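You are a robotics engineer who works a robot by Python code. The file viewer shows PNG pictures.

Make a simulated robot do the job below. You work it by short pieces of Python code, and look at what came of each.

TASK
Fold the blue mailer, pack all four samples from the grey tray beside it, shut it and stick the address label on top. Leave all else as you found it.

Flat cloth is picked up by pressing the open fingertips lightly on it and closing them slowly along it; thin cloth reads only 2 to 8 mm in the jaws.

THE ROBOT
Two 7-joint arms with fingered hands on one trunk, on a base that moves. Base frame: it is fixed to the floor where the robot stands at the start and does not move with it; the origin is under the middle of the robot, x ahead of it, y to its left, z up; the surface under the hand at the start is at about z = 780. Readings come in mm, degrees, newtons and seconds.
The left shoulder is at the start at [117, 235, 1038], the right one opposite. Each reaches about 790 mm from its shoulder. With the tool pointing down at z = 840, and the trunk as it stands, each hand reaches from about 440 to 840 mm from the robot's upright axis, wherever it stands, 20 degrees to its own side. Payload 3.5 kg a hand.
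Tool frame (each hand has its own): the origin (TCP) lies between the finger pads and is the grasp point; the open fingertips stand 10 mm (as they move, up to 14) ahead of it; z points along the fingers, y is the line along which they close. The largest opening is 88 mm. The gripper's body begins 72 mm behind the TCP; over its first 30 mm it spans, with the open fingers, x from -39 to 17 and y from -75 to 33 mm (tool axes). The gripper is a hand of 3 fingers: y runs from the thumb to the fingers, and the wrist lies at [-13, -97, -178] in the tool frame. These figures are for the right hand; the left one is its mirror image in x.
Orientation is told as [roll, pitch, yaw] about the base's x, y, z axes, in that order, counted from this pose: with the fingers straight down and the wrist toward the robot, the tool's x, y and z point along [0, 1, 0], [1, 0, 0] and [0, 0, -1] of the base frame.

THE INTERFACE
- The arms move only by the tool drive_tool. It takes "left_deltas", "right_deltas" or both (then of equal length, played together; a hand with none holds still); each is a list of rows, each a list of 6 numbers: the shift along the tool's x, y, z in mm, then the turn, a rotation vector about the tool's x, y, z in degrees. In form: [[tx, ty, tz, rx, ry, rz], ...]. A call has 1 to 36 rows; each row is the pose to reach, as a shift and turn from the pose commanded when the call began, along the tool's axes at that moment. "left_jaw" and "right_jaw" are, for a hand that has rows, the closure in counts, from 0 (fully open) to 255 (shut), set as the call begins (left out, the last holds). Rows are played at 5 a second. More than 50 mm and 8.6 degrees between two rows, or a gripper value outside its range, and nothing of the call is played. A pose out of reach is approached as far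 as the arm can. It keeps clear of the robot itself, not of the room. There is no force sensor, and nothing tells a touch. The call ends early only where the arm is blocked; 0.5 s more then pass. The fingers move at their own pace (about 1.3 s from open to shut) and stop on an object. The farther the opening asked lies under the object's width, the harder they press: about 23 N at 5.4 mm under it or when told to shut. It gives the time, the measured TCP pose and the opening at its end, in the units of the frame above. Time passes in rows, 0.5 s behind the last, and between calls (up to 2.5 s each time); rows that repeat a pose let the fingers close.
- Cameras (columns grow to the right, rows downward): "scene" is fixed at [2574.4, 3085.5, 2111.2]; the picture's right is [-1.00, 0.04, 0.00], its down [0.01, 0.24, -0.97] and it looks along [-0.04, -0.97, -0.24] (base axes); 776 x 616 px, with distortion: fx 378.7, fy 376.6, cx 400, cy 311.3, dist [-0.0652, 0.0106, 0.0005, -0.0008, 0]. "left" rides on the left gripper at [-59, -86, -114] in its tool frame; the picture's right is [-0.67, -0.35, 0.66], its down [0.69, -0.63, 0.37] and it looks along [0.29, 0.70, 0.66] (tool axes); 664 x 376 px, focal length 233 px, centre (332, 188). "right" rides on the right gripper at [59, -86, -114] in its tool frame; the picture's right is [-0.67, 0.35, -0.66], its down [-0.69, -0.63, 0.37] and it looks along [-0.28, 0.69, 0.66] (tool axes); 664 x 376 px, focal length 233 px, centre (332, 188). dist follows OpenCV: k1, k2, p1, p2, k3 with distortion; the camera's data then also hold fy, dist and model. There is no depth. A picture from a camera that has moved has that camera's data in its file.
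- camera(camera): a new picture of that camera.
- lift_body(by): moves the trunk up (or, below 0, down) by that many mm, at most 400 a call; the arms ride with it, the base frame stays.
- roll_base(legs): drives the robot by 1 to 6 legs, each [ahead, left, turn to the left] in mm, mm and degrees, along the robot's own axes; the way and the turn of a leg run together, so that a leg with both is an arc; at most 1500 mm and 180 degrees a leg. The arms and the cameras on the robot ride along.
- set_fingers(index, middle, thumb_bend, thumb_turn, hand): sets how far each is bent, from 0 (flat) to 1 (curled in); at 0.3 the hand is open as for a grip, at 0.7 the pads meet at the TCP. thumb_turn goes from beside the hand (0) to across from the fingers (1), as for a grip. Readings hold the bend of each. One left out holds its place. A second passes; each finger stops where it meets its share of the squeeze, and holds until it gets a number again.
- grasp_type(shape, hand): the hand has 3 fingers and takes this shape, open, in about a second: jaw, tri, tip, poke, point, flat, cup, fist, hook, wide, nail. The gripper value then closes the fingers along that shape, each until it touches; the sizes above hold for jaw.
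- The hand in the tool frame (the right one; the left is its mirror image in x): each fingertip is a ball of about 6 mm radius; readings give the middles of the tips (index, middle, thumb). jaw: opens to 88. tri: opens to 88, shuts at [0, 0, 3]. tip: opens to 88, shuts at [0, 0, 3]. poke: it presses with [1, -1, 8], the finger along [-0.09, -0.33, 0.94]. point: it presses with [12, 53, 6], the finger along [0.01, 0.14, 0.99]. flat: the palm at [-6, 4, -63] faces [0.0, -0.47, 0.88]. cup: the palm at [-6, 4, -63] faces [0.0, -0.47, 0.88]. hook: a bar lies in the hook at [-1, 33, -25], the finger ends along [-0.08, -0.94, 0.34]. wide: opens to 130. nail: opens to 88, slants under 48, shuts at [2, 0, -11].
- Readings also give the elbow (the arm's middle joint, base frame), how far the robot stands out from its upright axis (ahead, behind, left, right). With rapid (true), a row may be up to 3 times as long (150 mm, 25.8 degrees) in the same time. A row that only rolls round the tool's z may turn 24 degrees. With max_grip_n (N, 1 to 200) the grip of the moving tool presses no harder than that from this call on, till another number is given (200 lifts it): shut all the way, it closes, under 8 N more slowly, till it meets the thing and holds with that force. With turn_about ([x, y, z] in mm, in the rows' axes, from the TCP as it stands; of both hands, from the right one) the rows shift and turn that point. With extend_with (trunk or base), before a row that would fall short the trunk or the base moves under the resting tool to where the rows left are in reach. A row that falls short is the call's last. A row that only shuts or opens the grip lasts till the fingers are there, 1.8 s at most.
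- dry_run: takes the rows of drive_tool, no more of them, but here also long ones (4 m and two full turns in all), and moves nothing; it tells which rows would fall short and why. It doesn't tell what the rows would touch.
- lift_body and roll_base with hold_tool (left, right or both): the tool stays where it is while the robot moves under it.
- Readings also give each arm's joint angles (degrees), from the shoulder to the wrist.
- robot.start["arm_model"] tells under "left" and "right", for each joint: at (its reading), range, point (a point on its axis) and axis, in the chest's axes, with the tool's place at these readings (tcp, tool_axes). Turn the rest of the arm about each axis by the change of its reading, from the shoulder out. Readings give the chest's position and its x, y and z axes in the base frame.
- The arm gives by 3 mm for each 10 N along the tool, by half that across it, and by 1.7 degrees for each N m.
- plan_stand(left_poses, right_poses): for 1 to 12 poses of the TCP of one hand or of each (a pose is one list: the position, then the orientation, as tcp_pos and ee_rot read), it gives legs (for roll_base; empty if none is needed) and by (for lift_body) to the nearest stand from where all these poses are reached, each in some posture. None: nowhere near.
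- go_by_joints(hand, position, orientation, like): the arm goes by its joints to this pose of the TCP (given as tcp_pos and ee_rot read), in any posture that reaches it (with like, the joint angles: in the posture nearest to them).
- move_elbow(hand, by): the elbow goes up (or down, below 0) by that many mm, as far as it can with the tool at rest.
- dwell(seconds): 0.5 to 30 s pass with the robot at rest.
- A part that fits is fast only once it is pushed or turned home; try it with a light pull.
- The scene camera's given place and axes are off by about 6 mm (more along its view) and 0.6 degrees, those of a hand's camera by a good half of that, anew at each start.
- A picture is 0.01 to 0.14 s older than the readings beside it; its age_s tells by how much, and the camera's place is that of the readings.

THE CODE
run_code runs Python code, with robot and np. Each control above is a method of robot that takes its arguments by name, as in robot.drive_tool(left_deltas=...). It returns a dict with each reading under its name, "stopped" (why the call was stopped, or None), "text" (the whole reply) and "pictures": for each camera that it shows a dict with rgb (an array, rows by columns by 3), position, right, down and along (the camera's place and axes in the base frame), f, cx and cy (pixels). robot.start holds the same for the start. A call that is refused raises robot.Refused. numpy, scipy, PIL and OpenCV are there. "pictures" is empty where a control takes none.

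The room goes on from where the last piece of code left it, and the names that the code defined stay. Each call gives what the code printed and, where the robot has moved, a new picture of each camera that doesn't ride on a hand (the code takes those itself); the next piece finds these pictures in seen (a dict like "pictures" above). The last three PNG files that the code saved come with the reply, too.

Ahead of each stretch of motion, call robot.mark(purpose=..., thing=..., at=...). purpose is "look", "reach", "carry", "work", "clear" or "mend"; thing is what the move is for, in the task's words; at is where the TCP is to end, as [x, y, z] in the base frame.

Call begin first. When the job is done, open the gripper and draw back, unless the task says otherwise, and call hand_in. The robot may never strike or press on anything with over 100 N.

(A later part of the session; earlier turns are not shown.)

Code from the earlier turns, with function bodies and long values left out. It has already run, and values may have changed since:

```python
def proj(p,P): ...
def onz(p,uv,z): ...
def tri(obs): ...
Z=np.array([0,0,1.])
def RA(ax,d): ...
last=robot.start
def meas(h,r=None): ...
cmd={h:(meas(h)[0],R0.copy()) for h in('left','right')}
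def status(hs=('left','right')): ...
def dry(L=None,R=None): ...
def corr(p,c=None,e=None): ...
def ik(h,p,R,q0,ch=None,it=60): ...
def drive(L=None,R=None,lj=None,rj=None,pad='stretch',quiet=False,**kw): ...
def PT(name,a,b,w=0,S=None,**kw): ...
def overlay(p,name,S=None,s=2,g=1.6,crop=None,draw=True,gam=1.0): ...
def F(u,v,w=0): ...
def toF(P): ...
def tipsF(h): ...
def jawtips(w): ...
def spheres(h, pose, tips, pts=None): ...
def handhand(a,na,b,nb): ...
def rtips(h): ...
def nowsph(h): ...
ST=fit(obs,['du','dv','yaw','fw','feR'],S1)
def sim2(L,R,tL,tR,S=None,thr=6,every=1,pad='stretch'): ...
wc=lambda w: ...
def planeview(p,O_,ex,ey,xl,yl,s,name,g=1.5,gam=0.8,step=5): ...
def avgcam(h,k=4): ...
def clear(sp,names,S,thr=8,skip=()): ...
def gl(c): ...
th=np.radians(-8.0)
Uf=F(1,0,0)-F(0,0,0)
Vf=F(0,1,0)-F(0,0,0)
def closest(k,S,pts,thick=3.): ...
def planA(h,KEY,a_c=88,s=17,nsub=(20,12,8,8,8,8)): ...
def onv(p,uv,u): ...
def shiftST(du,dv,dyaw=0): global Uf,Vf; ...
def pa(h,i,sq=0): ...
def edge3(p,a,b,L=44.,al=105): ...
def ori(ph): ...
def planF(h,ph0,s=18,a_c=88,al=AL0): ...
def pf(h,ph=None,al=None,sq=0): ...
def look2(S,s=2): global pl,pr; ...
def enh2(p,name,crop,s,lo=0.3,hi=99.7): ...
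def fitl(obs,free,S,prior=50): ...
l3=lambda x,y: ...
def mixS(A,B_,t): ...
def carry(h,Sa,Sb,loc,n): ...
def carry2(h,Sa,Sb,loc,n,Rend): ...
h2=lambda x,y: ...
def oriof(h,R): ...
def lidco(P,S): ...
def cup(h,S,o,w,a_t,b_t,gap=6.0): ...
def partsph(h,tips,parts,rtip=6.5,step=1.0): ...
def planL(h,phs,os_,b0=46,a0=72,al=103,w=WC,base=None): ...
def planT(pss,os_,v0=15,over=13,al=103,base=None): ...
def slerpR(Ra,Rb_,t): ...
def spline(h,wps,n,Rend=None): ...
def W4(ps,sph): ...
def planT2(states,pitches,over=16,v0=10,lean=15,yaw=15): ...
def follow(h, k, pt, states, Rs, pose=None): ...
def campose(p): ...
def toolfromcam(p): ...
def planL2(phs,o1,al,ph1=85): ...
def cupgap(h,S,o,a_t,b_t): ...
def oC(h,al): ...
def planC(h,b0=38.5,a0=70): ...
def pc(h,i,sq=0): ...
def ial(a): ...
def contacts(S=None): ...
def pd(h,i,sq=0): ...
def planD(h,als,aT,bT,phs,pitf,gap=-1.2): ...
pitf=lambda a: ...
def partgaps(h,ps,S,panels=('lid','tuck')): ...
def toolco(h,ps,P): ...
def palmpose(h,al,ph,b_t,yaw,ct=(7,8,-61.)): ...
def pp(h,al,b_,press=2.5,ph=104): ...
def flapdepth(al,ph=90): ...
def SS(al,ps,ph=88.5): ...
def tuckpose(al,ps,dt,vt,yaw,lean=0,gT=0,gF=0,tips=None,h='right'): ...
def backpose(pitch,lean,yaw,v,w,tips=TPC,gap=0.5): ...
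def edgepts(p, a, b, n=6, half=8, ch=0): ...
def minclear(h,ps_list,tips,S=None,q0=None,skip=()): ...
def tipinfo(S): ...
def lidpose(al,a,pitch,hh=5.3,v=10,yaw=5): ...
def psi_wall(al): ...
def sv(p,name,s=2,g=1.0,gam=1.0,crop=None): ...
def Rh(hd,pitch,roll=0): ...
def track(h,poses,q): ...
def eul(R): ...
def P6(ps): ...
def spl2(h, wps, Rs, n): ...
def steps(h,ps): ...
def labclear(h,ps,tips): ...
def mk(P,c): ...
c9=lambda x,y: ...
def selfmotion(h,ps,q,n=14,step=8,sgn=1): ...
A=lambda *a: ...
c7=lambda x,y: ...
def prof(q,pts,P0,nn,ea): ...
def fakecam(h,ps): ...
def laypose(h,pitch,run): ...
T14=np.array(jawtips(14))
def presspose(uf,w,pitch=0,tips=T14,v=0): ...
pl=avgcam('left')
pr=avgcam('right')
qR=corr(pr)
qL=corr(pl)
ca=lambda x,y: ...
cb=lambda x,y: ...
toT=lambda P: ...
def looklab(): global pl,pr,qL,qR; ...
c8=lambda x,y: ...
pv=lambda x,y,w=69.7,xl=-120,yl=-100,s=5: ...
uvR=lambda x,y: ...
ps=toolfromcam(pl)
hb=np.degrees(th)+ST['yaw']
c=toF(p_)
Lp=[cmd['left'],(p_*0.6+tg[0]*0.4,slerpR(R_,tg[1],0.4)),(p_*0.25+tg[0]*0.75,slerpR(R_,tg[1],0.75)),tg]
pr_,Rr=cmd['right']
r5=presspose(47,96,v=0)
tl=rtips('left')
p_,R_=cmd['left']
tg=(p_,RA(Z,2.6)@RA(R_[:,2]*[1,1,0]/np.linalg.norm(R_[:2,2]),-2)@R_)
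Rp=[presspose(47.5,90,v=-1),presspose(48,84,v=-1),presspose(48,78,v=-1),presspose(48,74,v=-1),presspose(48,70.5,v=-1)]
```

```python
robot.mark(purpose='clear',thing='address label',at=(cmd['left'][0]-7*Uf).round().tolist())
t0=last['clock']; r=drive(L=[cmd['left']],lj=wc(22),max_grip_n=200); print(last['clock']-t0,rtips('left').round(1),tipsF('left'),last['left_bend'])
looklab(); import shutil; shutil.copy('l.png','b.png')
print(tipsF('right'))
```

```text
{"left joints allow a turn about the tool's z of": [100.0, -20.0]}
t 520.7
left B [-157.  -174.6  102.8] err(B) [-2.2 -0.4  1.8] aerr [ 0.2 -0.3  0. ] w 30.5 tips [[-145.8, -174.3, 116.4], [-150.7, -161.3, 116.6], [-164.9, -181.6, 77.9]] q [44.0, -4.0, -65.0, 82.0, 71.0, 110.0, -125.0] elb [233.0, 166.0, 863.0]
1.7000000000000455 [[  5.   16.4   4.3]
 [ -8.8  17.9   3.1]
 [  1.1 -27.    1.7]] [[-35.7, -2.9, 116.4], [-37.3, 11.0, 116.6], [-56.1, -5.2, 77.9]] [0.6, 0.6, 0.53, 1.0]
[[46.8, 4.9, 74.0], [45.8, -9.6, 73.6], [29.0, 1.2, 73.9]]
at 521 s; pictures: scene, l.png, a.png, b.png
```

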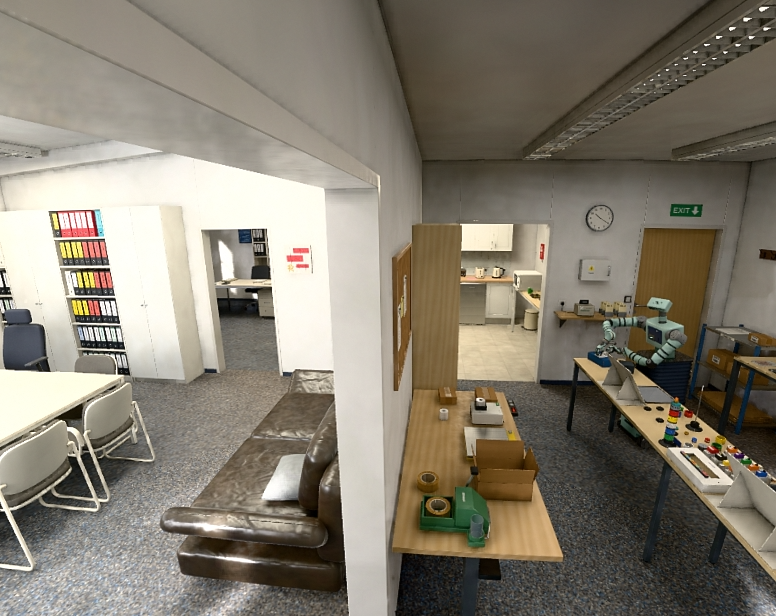

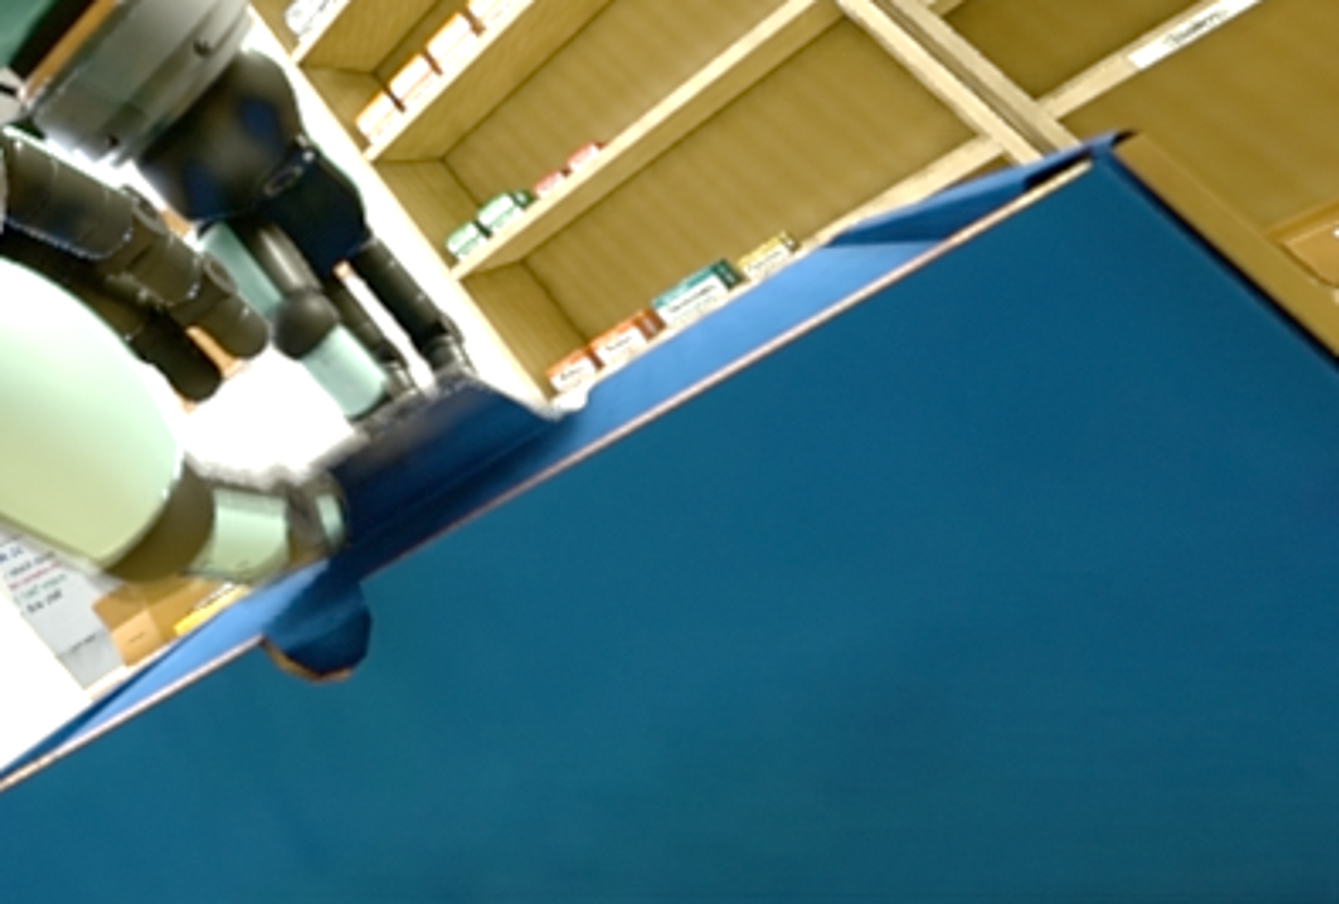

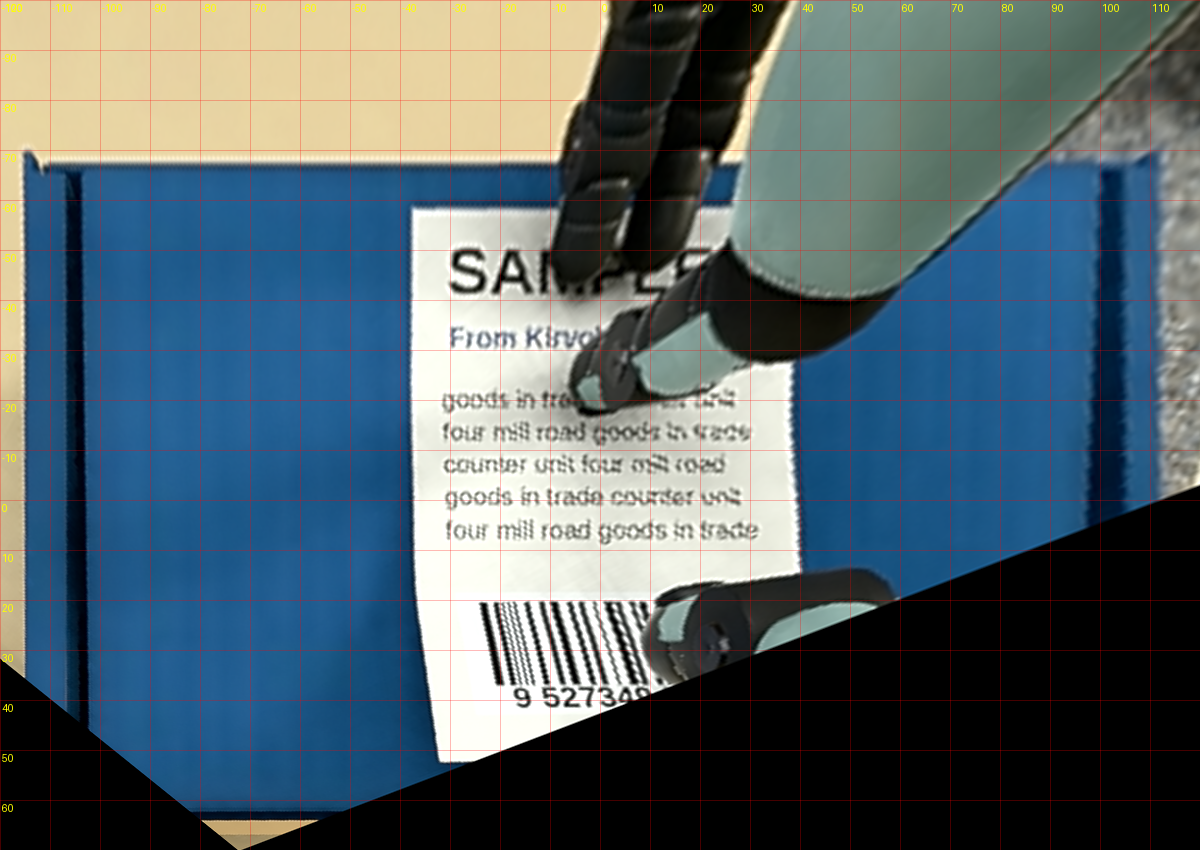

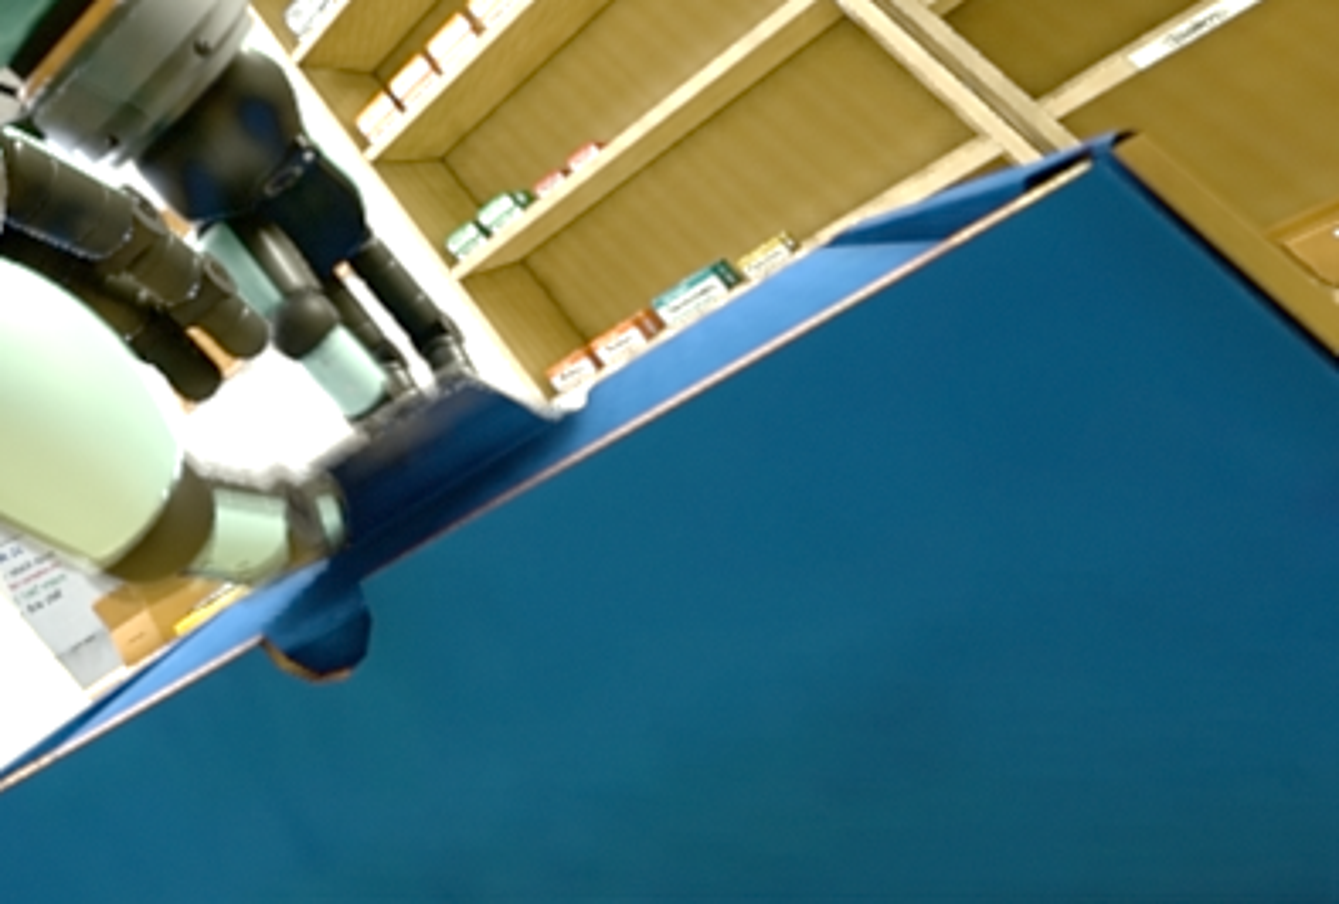

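```python
p_,R_=cmd['left']; Lp=[(p_-d*Uf+z*Z,R_) for d,z in ((3,1),(7,2),(12,3))]
robot.mark(purpose='clear',thing='address label',at=Lp[-1][0].round().tolist())
drive(L=Lp); print(rtips('left').round(1),tipsF('left'),tipsF('right'),rtips('right').round(1)); status(['right'])
looklab()
```

```text
{"left joints allow a turn about the tool's z of": [100.0, -20.0]}
t 522.5
left B [-168.7 -177.3  105.9] err(B) [-2.2 -0.2  1.9] aerr [ 0.2 -0.3  0. ] w 25.7 tips [[-157.4, -177.0, 119.5], [-162.3, -164.0, 119.7], [-174.8, -181.9, 86.8]] q [46.0, -2.0, -69.0, 84.0, 71.0, 116.0, -128.0] elb [246.0, 174.0, 871.0]
[[  5.   16.4   4.3]
 [ -8.8  17.9   3.1]
 [  0.1 -20.6   1.4]] [[-47.7, -2.6, 119.5], [-49.2, 11.2, 119.7], [-65.8, -3.1, 86.8]] [[48.5, 7.4, 76.5], [47.6, -7.0, 76.4], [20.3, 1.1, 77.8]] [[  6.4  14.1   3.8]
 [ -8.   13.3   3.9]
 [  0.1 -14.    2.1]]
right B [ -78.8 -153.3   80.1] err(B) [-0.9  0.   6.8] aerr [ 0.1 -0.7 -0.1] w 15.5 tips [[-66.7, -143.6, 76.5], [-63.9, -157.7, 76.4], [-92.4, -156.6, 77.8]] q [84.0, 45.0, -78.0, 97.0, 69.0, -79.0, 97.0] elb [361.0, -348.0, 1092.0]
at 522 s; pictures: scene, l.png, a.png
```

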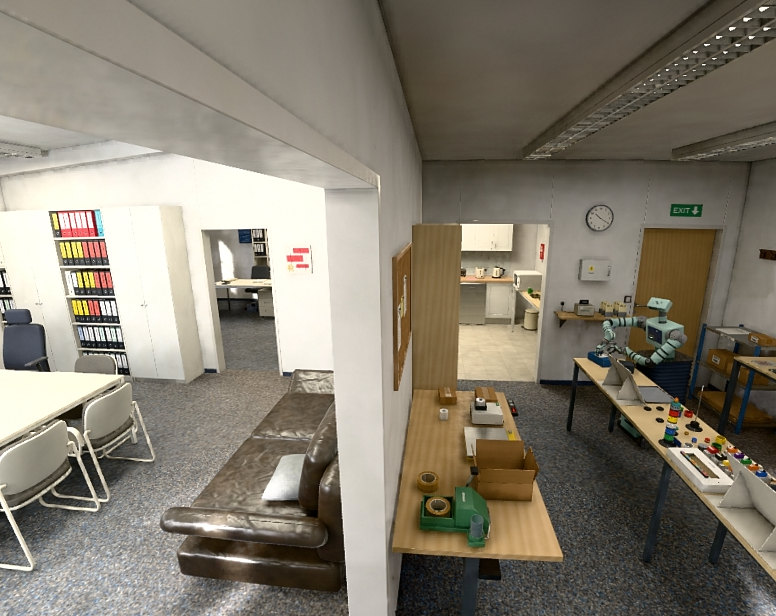

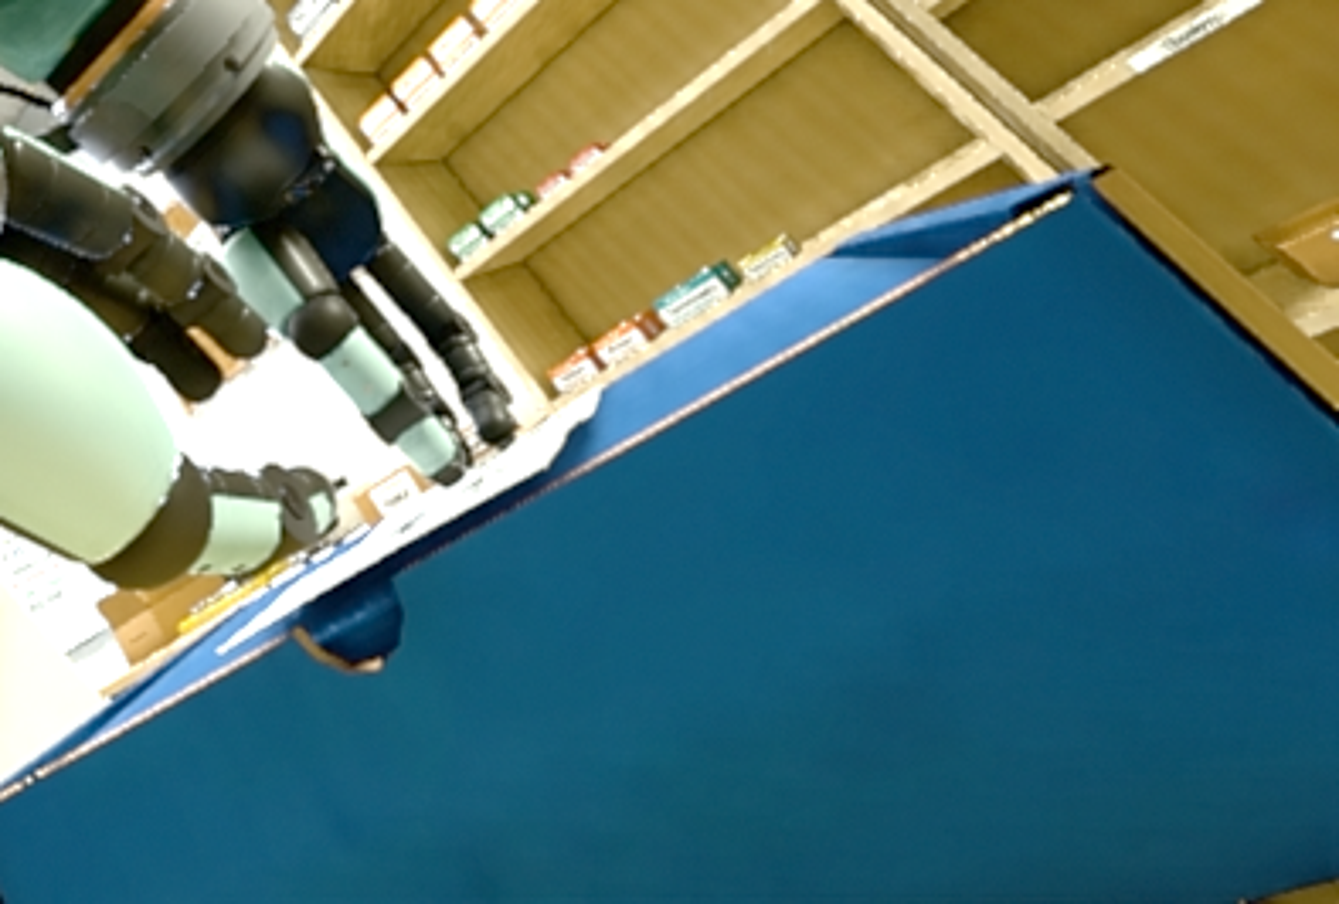

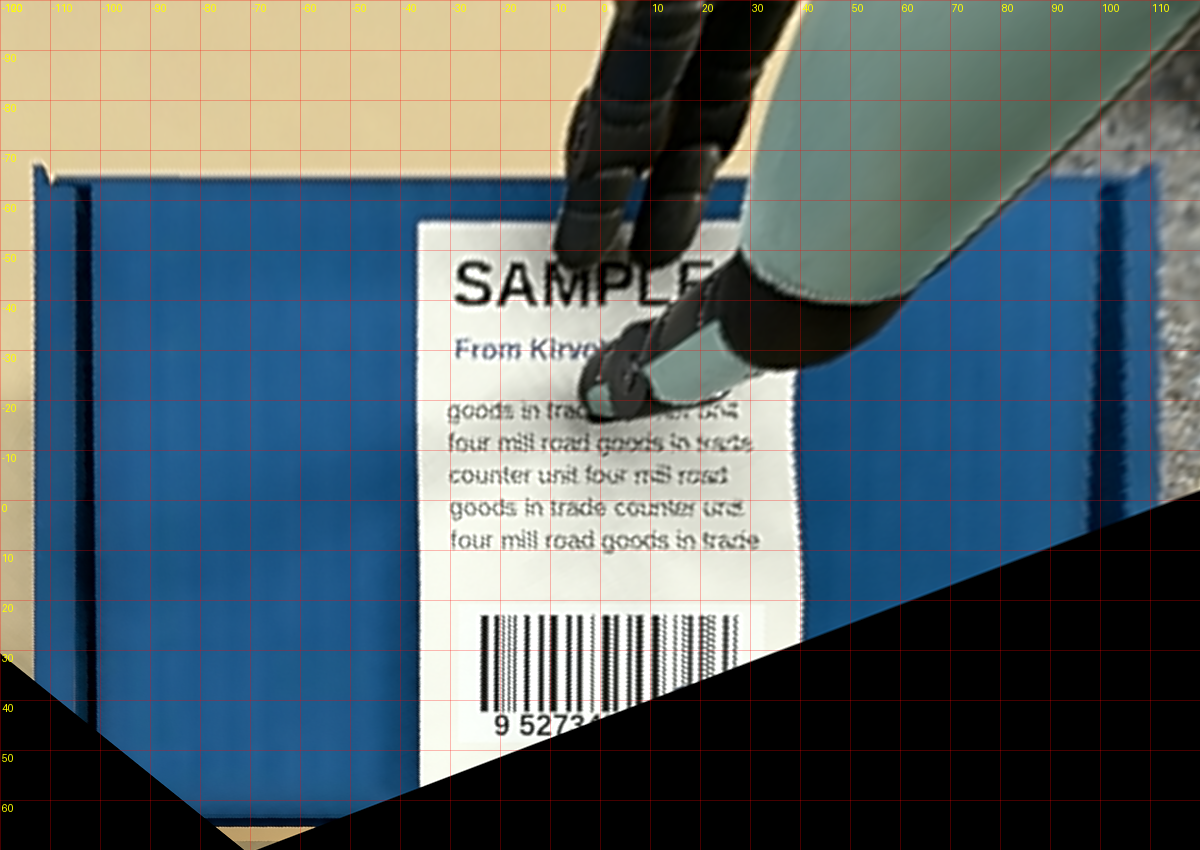

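```python
cb=lambda x,y:(270+x/3.4-.5,110+y/3.4-.5); uvR=lambda x,y: proj(qR,pv(x,y))[0]
obs=[(pr,uvR(92,180),'lid',(135,101.5,-2.5))]+[(pr,uvR(*e),'lid',(134,101.5,-2.5),(134,-101.5,-2.5)) for e in ((400,177),(1080,175))]+[(pr,uvR(92,720),'lid',(135,101.5,-2.5),(264,101.5,-2.5)),(pr,uvR(1088,525),'lid',(135,-101.5,-2.5),(264,-101.5,-2.5))]
obs+=[(pr,uvR(270,817),'lid',(265,101.5,-2.5),(265,-101.5,-2.5)),(pr,uvR(270,826),'fw',(-134,109,0.5),(-134,-109,0.5))]
obs+=[(pl,cb(290,632),'fw',(-134,11,-2.5)),(pl,cb(1072,200),'fw',(-134,-109,-2.5)),(pl,cb(5,798),'fw',(-134,109,-2.5),(-134,-109,-2.5)),(pl,cb(1270,897),'fw',(-66,109,-2.5),(-66,-109,-2.5))]
obs+=[(pl,cb(*e),'lid',(134.5,101.5,-2.5),(134.5,-101.5,-2.5)) for e in ((605,385),(825,255))]+[(pl,cb(*e),'lid',(135,-101.5,-2.5),(264,-101.5,-2.5)) for e in ((830,255),(945,259))]
S1=fitl(obs,['du','dv','yaw','fw','lid','dw'],ST)
print(ST['du'],ST['dv'],ST['yaw'],tipinfo(S1)); print([round(float(PT('lid',135+66-u,0,-2.5,S=S1)[2]-782),1) for u in (50,20,-10,-54)])
print('right tool',toF(toolfromcam(pr)[0]),toF(meas('right')[0]),toF(cmd['right'][0]))
```

```text
{'du': -111.5, 'dv': -162.1, 'yaw': 14.6, 'fw': 89.0, 'lid': 91.6, 'dw': -0.3} res [ 0.8 -1.6  2.2  2.   3.1  0.2 -0.3 -0.2 -0.3  2.3 -2.6  0.8 -0.6 -1.9
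  0.5  1.4 -1.2  1.7]
-111.83419149938607 -162.72027502295558 14.281557385706623 (array([-62.8,   0. ,   4. ]), array([-65.7,   0. ,  67. ]))
[68.8, 68.0, 67.2, 66.0]
right tool [34.7 -0.  77. ] [34.3  1.  80.1] [35.2  0.8 73.3]
at 522 s; pictures: none, as the robot has not moved
```

```python
ST.update(lid=91.6,fw=89,dw=-0.3,du=-111.6,dv=-162.3,yaw=14.5); shiftST(0,0); hb=np.degrees(th)+ST['yaw']
T0c=np.array(jawtips(0)); Rb=Rh(hb,50)
ps=(F(-82,0,33),Rb); sph=partsph('left',T0c,('idx','mid','thb'))
for _ in range(3): g_=closest('fw',ST,W4(ps,sph)); ps=(ps[0]+(g_[0]-0.5)*Uf,Rb)
bs=ps; print(toF(bs[0]),g_[1:3])
Lp=spline('left',[F(-82,-1,100),F(-97,0,72),F(-94,0,43),bs[0]],9,Rb); print(steps('left',Lp))
tips_=lambda i:jawtips(max(0,24-6*max(0,i-2)))
sim2(Lp,[cmd['right']],tips_,T14,thr=14,pad='hold')
def lidw(u): return toF(PT('lid',135+66-u,0,-2.5))[2]
def rub(u,v,dz=-3.5): return presspose(u,lidw(u)+6+dz,pitch=2,v=v)
for v in (0,27,-27):
    e=rub(-26.5,v); a=spheres('right',e,T14); b=spheres('left',bs,T0c); print(v,handhand(*a,*b),clear(*a,ST,8))
r=dry(L=Lp)
```

```text
[-81.3  -0.   33. ] (44, array([-102.82185743,   -5.2       ,   -2.5       ]))
(16.3, 1.9)
0 L {}  R {'idx-bw': 9.6, 'mid-bw': 9.0, 'thb-lid': -3.3, 'idx-lid': -4.2, 'mid-lid': -4.4}  (37.9, 'idx', 'flange')
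1 L {}  R {'idx-bw': 9.6, 'mid-bw': 9.0, 'thb-lid': -3.3, 'idx-lid': -4.2, 'mid-lid': -4.4}  (49.6, 'idx', 'flange')
2 L {}  R {'idx-bw': 9.6, 'mid-bw': 9.0, 'thb-lid': -3.3, 'idx-lid': -4.2, 'mid-lid': -4.4}  (61.5, 'idx', 'flange')
3 L {}  R {'idx-bw': 9.6, 'mid-bw': 9.0, 'thb-lid': -3.3, 'idx-lid': -4.2, 'mid-lid': -4.4}  (74.3, 'mid', 'cam')
4 L {}  R {'idx-bw': 9.6, 'mid-bw': 9.0, 'thb-lid': -3.3, 'idx-lid': -4.2, 'mid-lid': -4.4}  (84.3, 'idx', 'thb')
5 L {}  R {'idx-bw': 9.6, 'mid-bw': 9.0, 'thb-lid': -3.3, 'idx-lid': -4.2, 'mid-lid': -4.4}  (87.7, 'idx', 'thb')
6 L {'idx-fw': 13.3, 'mid-fw': 13.6}  R {'idx-bw': 9.6, 'mid-bw': 9.0, 'thb-lid': -3.3, 'idx-lid': -4.2, 'mid-lid': -4.4}  (89.1, 'idx', 'thb')
7 L {'idx-fw': 7.4, 'mid-fw': 7.5, 'idx-tuck': 11.8, 'mid-tuck': 12.0}  R {'idx-bw': 9.6, 'mid-bw': 9.0, 'thb-lid': -3.3, 'idx-lid': -4.2, 'mid-lid': -4.4}  (83.9, 'mid', 'thb')
8 L {'thb-fw': 9.3, 'idx-fw': 1.0, 'mid-fw': 1.0, 'idx-lid': 12.1, 'mid-lid': 10.9, 'thb-tuck': 13.9, 'idx-tuck': 5.5, 'mid-tuck': 5.5}  R {'idx-bw': 9.6, 'mid-bw': 9.0, 'thb-lid': -3.3, 'idx-lid': -4.2, 'mid-lid': -4.4}  (77.1, 'mid', 'thb')
0 (7.3, 'thb', 'mid') {'thb-fw': 6.9, 'thb-lid': -3.6, 'idx-lid': -3.5, 'mid-lid': -3.7, 'thb-tuck': 2.6}
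27 (13.1, 'thb', 'mid') {'thb-fw': 3.8, 'thb-lid': -3.6, 'idx-lid': -3.5, 'mid-lid': -3.7, 'thb-tuck': 2.6}
-27 (13.4, 'thb', 'idx') {'thb-fw': 3.8, 'thb-lid': -3.6, 'idx-lid': -3.5, 'mid-lid': -3.7, 'thb-tuck': 2.6}
every row is in reach
left fingertips at the last pose, as now bent (base frame): [[483.0, -90.0, 826.0], [481.0, -76.0, 827.0], [457.0, -87.0, 798.0]]
at 522 s; pictures: scene
```

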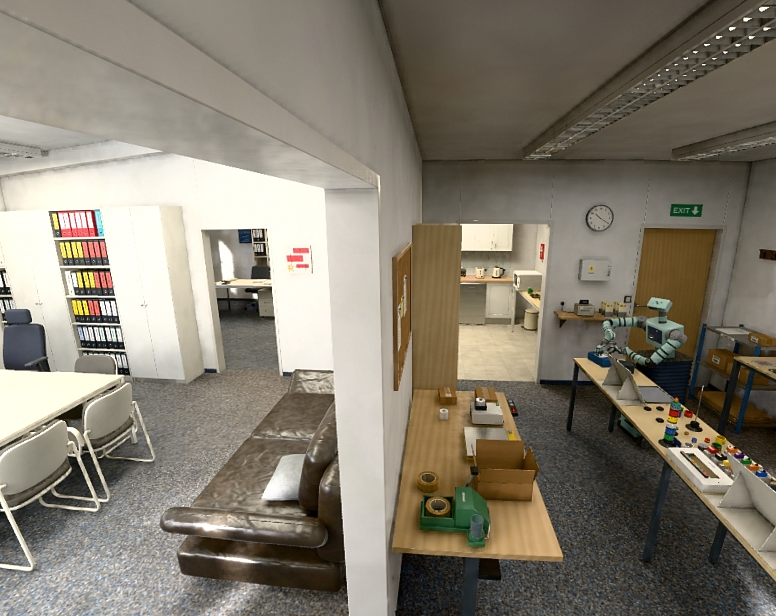

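```python
Rb=Rh(hb,52); ps=(F(-82,0,27),Rb)
for _ in range(3): g_=closest('fw',ST,W4(ps,sph)); ps=(ps[0]+(g_[0]+0.5)*Uf,Rb)
bs=ps; Lp=spline('left',[F(-82,-1,100),F(-97,0,70),F(-94,0,38),bs[0]],9,Rb)
mm,q,e=minclear('left',Lp,tips_); print(mm,q.round(),e)
sp,n=spheres('left',bs,T0c,ik('left',*bs,q)[2]); print(clear(sp,n,ST,22))
e_=rub(-25,0); print(handhand(*spheres('right',e_,T14),*spheres('left',bs,T0c)))
r=dry(L=Lp)
if 'every row' in r['text'] and min(v for k,v in clear(sp,n,ST,22).items() if 'TABLE' in k)>7:
    robot.mark(purpose='reach',thing='mailer front wall',at=bs[0].round().tolist())
    drive(L=Lp,lj=255); print(tipsF('left'))
    Rp=[rub(41,-0.5),rub(34,0)]
    robot.mark(purpose='work',thing='address label',at=rub(-25,0)[0].round().tolist())
    drive(R=Rp); print(tipsF('right'),rtips('right').round(1),tipsF('left')); looklab()
```

```text
[('thb-fw', 16.2), ('thb-fw', 21.8), ('thb-fw', 26.4), ('mid-fw', 16.7), ('mid-fw', 15.4), ('idx-fw', 15.6), ('idx-fw', 13.2), ('idx-fw', 6.8), ('idx-fw', 0.0)] [  44.    0.  -74.   84.   85.  112. -127.] 0.29450837709046407
{'thb-floor': 18.7, 'thb-fw': 7.9, 'idx-fw': 0.0, 'mid-fw': 0.0, 'idx-lid': 12.6, 'mid-lid': 11.1, 'thb-tuck': 12.6, 'idx-tuck': 4.5, 'mid-tuck': 4.5, 'cam-TABLE': 13.1, 'thb-TABLE': 10.8, 'fore-TABLE': 13.9, 'wrist-TABLE': 13.2}
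(12.5, 'thb', 'mid')
every row is in reach
left fingertips at the last pose, as now bent (base frame): [[484.0, -89.0, 821.0], [481.0, -76.0, 821.0], [459.0, -87.0, 792.0]]
{"left joints allow a turn about the tool's z of": [90.0, -30.0]}
t 524.8
left B [-188.1 -180.3   27.2] err(B) [1.  2.  0.5] aerr [ 0.1 -0.1 -0. ] w 0.0 tips [[-186.1, -184.9, 24.8], [-188.7, -171.8, 25.8], [-187.7, -179.8, 27.2]] q [46.0, 1.0, -76.0, 86.0, 86.0, 117.0, -129.0] elb [247.0, 190.0, 869.0]
[[-77.8, -3.2, 25.1], [-77.1, 10.1, 26.1], [-78.1, 2.1, 27.5]]
{"right joints allow a turn about the tool's z of": [60.0, -140.0]}
t 525.7
right B [ -91.5 -155.4   77.9] err(B) [ 0.2 -0.2  4.7] aerr [-0.2 -0.4 -0.2] w 14.3 tips [[-80.9, -147.4, 75.5], [-76.5, -161.1, 74.9], [-102.5, -158.5, 75.2]] q [84.0, 46.0, -78.0, 102.0, 65.0, -81.0, 101.0] elb [360.0, -358.0, 1091.0]
[[33.4, 6.7, 75.8], [34.3, -7.7, 75.2], [9.7, 1.4, 75.5]] [[  5.2  12.1   2.9]
 [ -9.2  13.    3.6]
 [ -0.2 -11.6   2.2]] [[-78.0, -3.3, 25.4], [-77.3, 10.0, 26.4], [-78.3, 2.0, 27.8]]
at 526 s; pictures: scene, l.png, a.png
```

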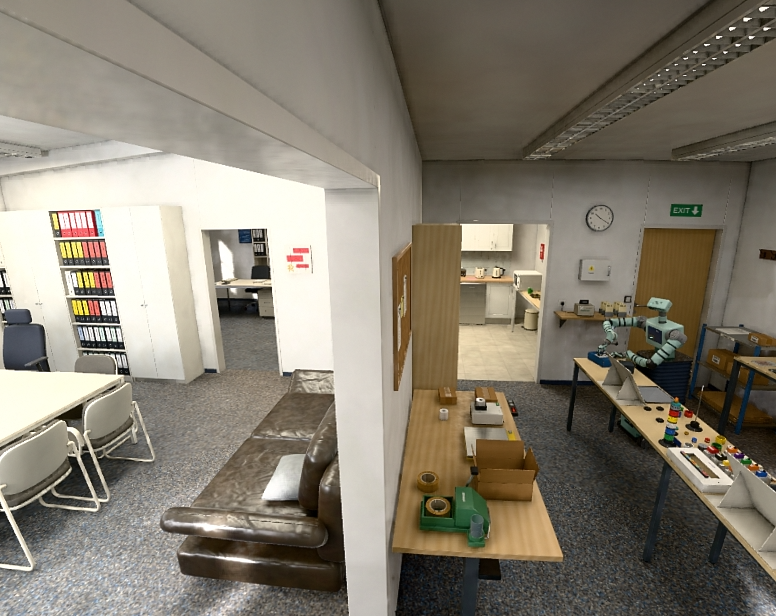

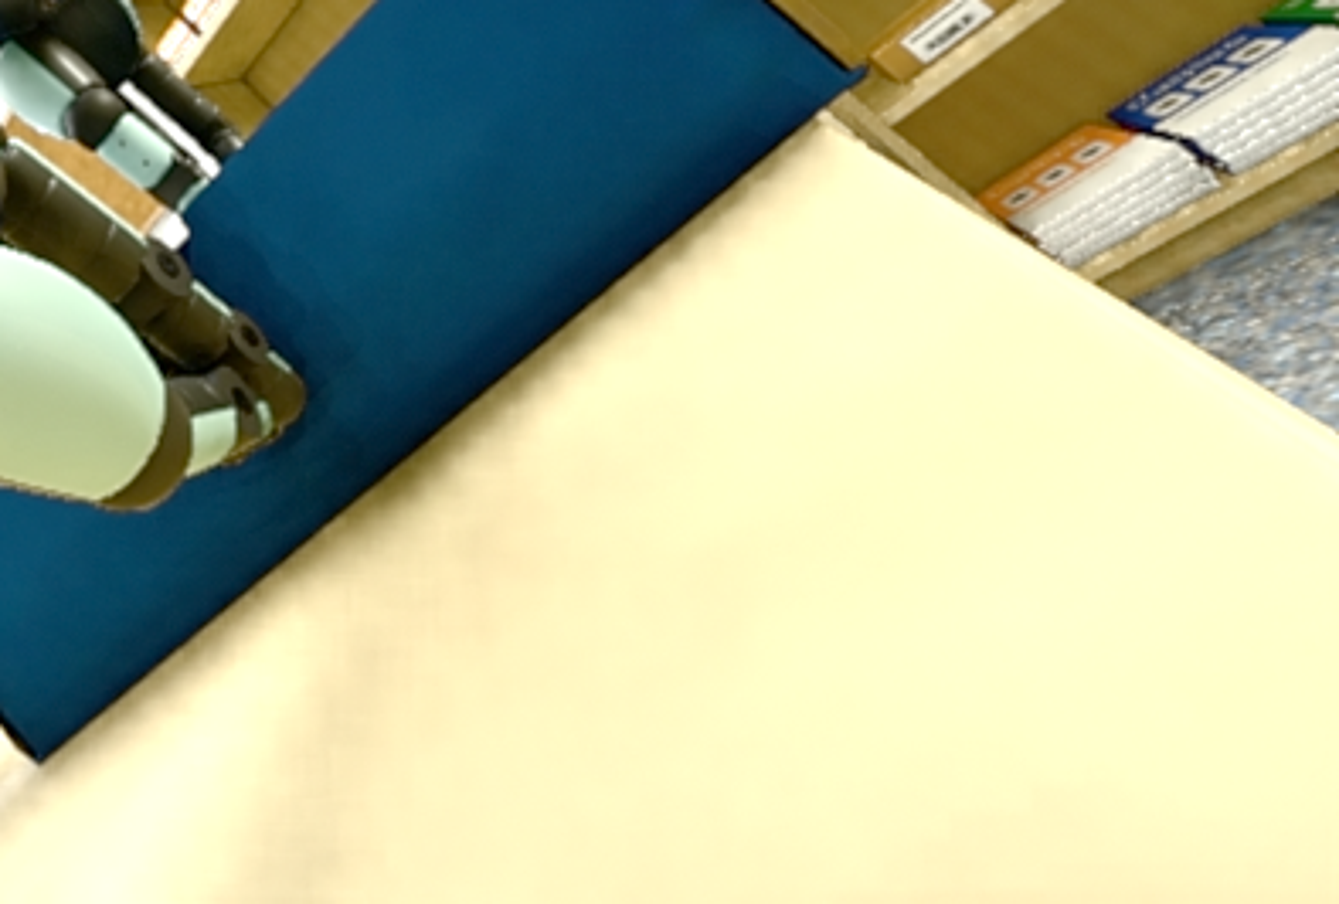

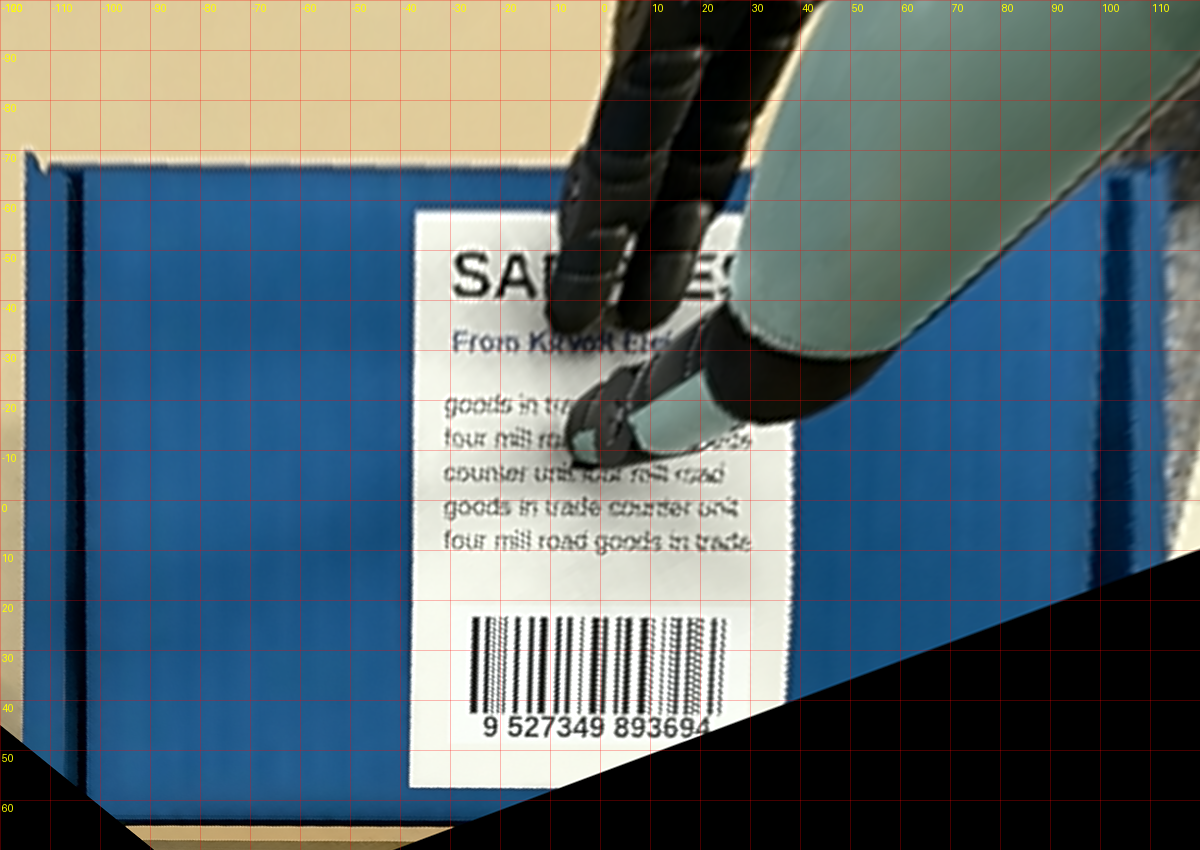

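```python
def stroke(v,u0=51,u1=-27,n=6): return [rub(u,v) for u in np.linspace(u0,u1,n+1)[1:]]
def hop(v0,v1): return [rub(-24,v0+(v1-v0)*0.1,7),rub(5,v0+(v1-v0)*0.45,14),rub(38,v0+(v1-v0)*0.9,12),rub(51,v1,4),rub(51.5,v1,-3.5)]
Rp=stroke(0,34,-27,5)+hop(0,26)+stroke(26)
print(steps('right',Rp),len(Rp)); print(min(handhand(*spheres('right',p,T14),*nowsph('left')) for p in Rp))
robot.mark(purpose='work',thing='address label',at=Rp[-1][0].round().tolist())
drive(R=Rp); print(tipsF('right'),rtips('right').round(1),tipsF('left'))
pr=avgcam('right'); qR=corr(pr); planeview(pr,F(0,0,68),-Vf,-Uf,(-120,120),(-100,90),5,'a.png',g=1.1,gam=0.9,step=10)
```

```text
(35.0, 0.0) 16
(15.5, 'thb', 'mid')
{"right joints allow a turn about the tool's z of": [40.0, -310.0]}
t 529.4
right B [-157.8 -144.4   75.8] err(B) [-0.6  1.   4.3] aerr [-0.2 -0.6 -0.3] w 15.7 tips [[-146.6, -136.4, 73.1], [-142.8, -150.1, 72.8], [-170.4, -147.3, 73.2]] q [83.0, 45.0, -80.0, 114.0, 66.0, -92.0, 116.0] elb [362.0, -356.0, 1084.0]
[[-27.4, 33.9, 73.4], [-27.2, 19.6, 73.1], [-53.2, 29.3, 73.5]] [[  5.   12.7   3.3]
 [ -9.2  13.    3.6]
 [  0.3 -13.    2. ]] [[-77.9, -3.3, 25.3], [-77.2, 10.0, 26.3], [-78.2, 2.0, 27.7]]
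at 529 s; pictures: scene, a.png
```

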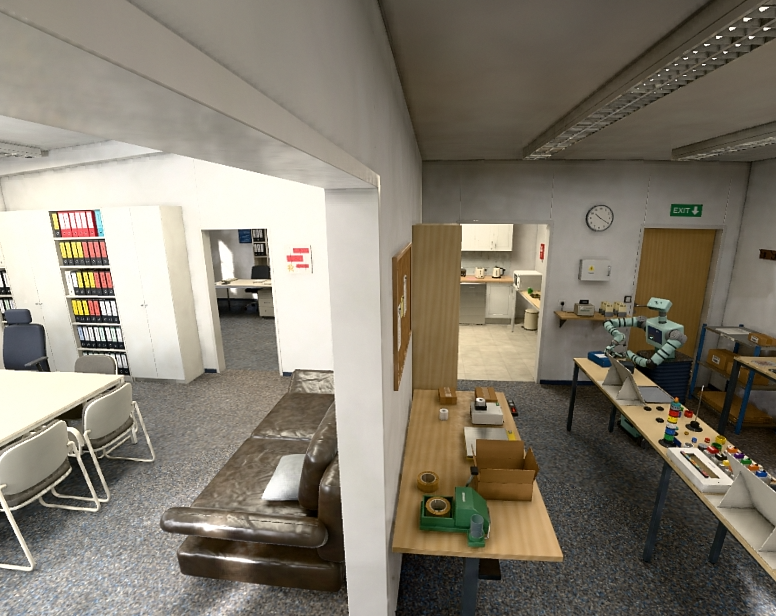

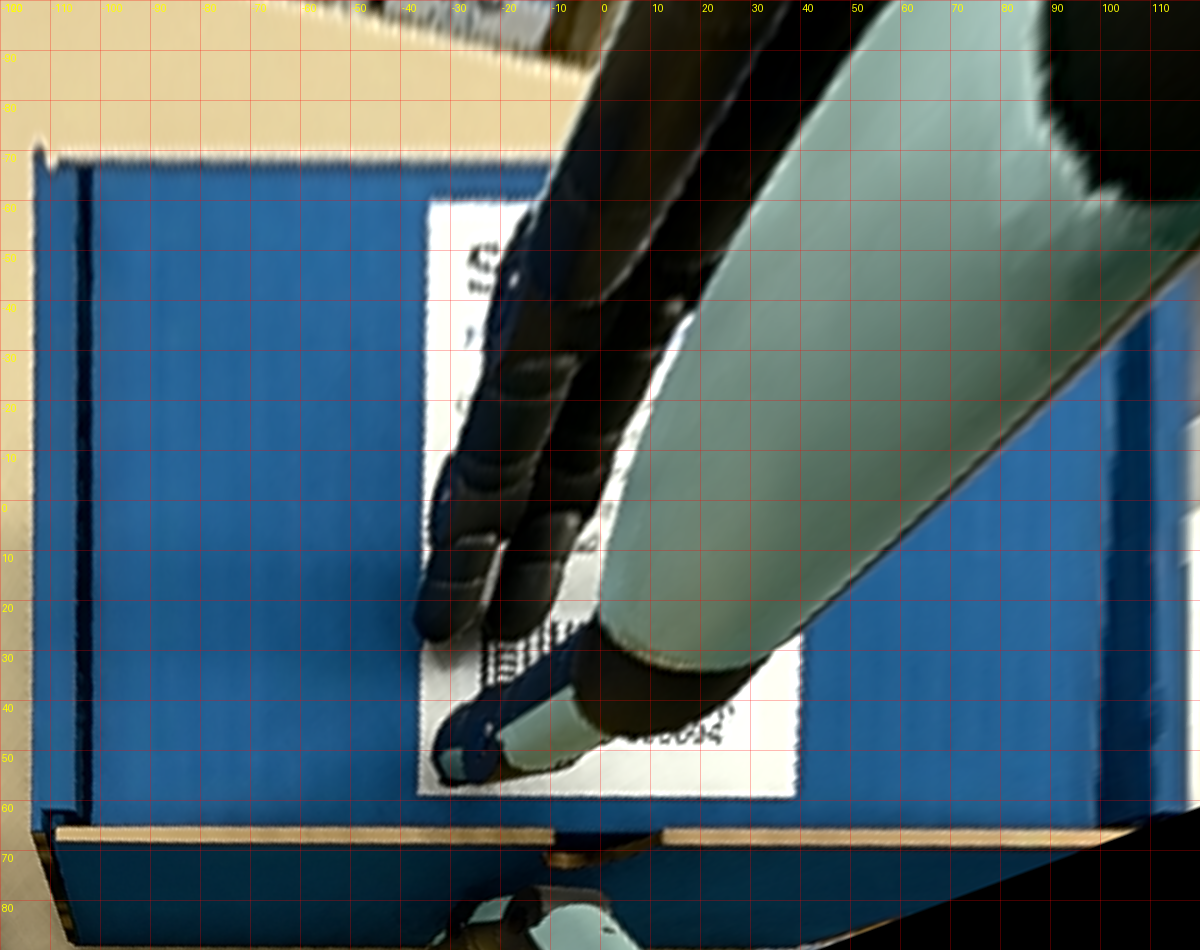

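```python
Rp=hop(26,-27.5)+stroke(-27.5)
print(steps('right',Rp),min(handhand(*spheres('right',p,T14),*nowsph('left')) for p in Rp))
robot.mark(purpose='work',thing='address label',at=Rp[-1][0].round().tolist())
drive(R=Rp); print(tipsF('right'),rtips('right').round(1),tipsF('left'))
pr=avgcam('right'); qR=corr(pr); planeview(pr,F(0,0,68),-Vf,-Uf,(-120,120),(-100,90),5,'a.png',g=1.1,gam=0.9,step=10); overlay(pr,'r.png',ST,s=2,draw=False,g=1.1,gam=0.9)
```

```text
(40.9, 0.0) (22.4, 'thb', 'idx')
{"right joints allow a turn about the tool's z of": [50.0, -300.0]}
t 532.1
right B [-144.8 -197.6   76.6] err(B) [-1.  -0.4  5.1] aerr [-0.2 -0.6 -0.2] w 13.2 tips [[-134.8, -189.5, 73.2], [-129.8, -203.3, 73.6], [-157.4, -200.5, 74.0]] q [79.0, 55.0, -78.0, 118.0, 63.0, -86.0, 109.0] elb [334.0, -403.0, 1085.0]
[[-29.3, -20.5, 73.5], [-27.9, -35.1, 73.9], [-53.9, -25.5, 74.3]] [[  5.4  11.5   3.9]
 [ -9.2  13.    3.6]
 [  0.3 -13.    2. ]] [[-78.0, -3.4, 25.2], [-77.3, 9.9, 26.2], [-78.3, 1.9, 27.6]]
at 532 s; pictures: scene, a.png, r.png
```

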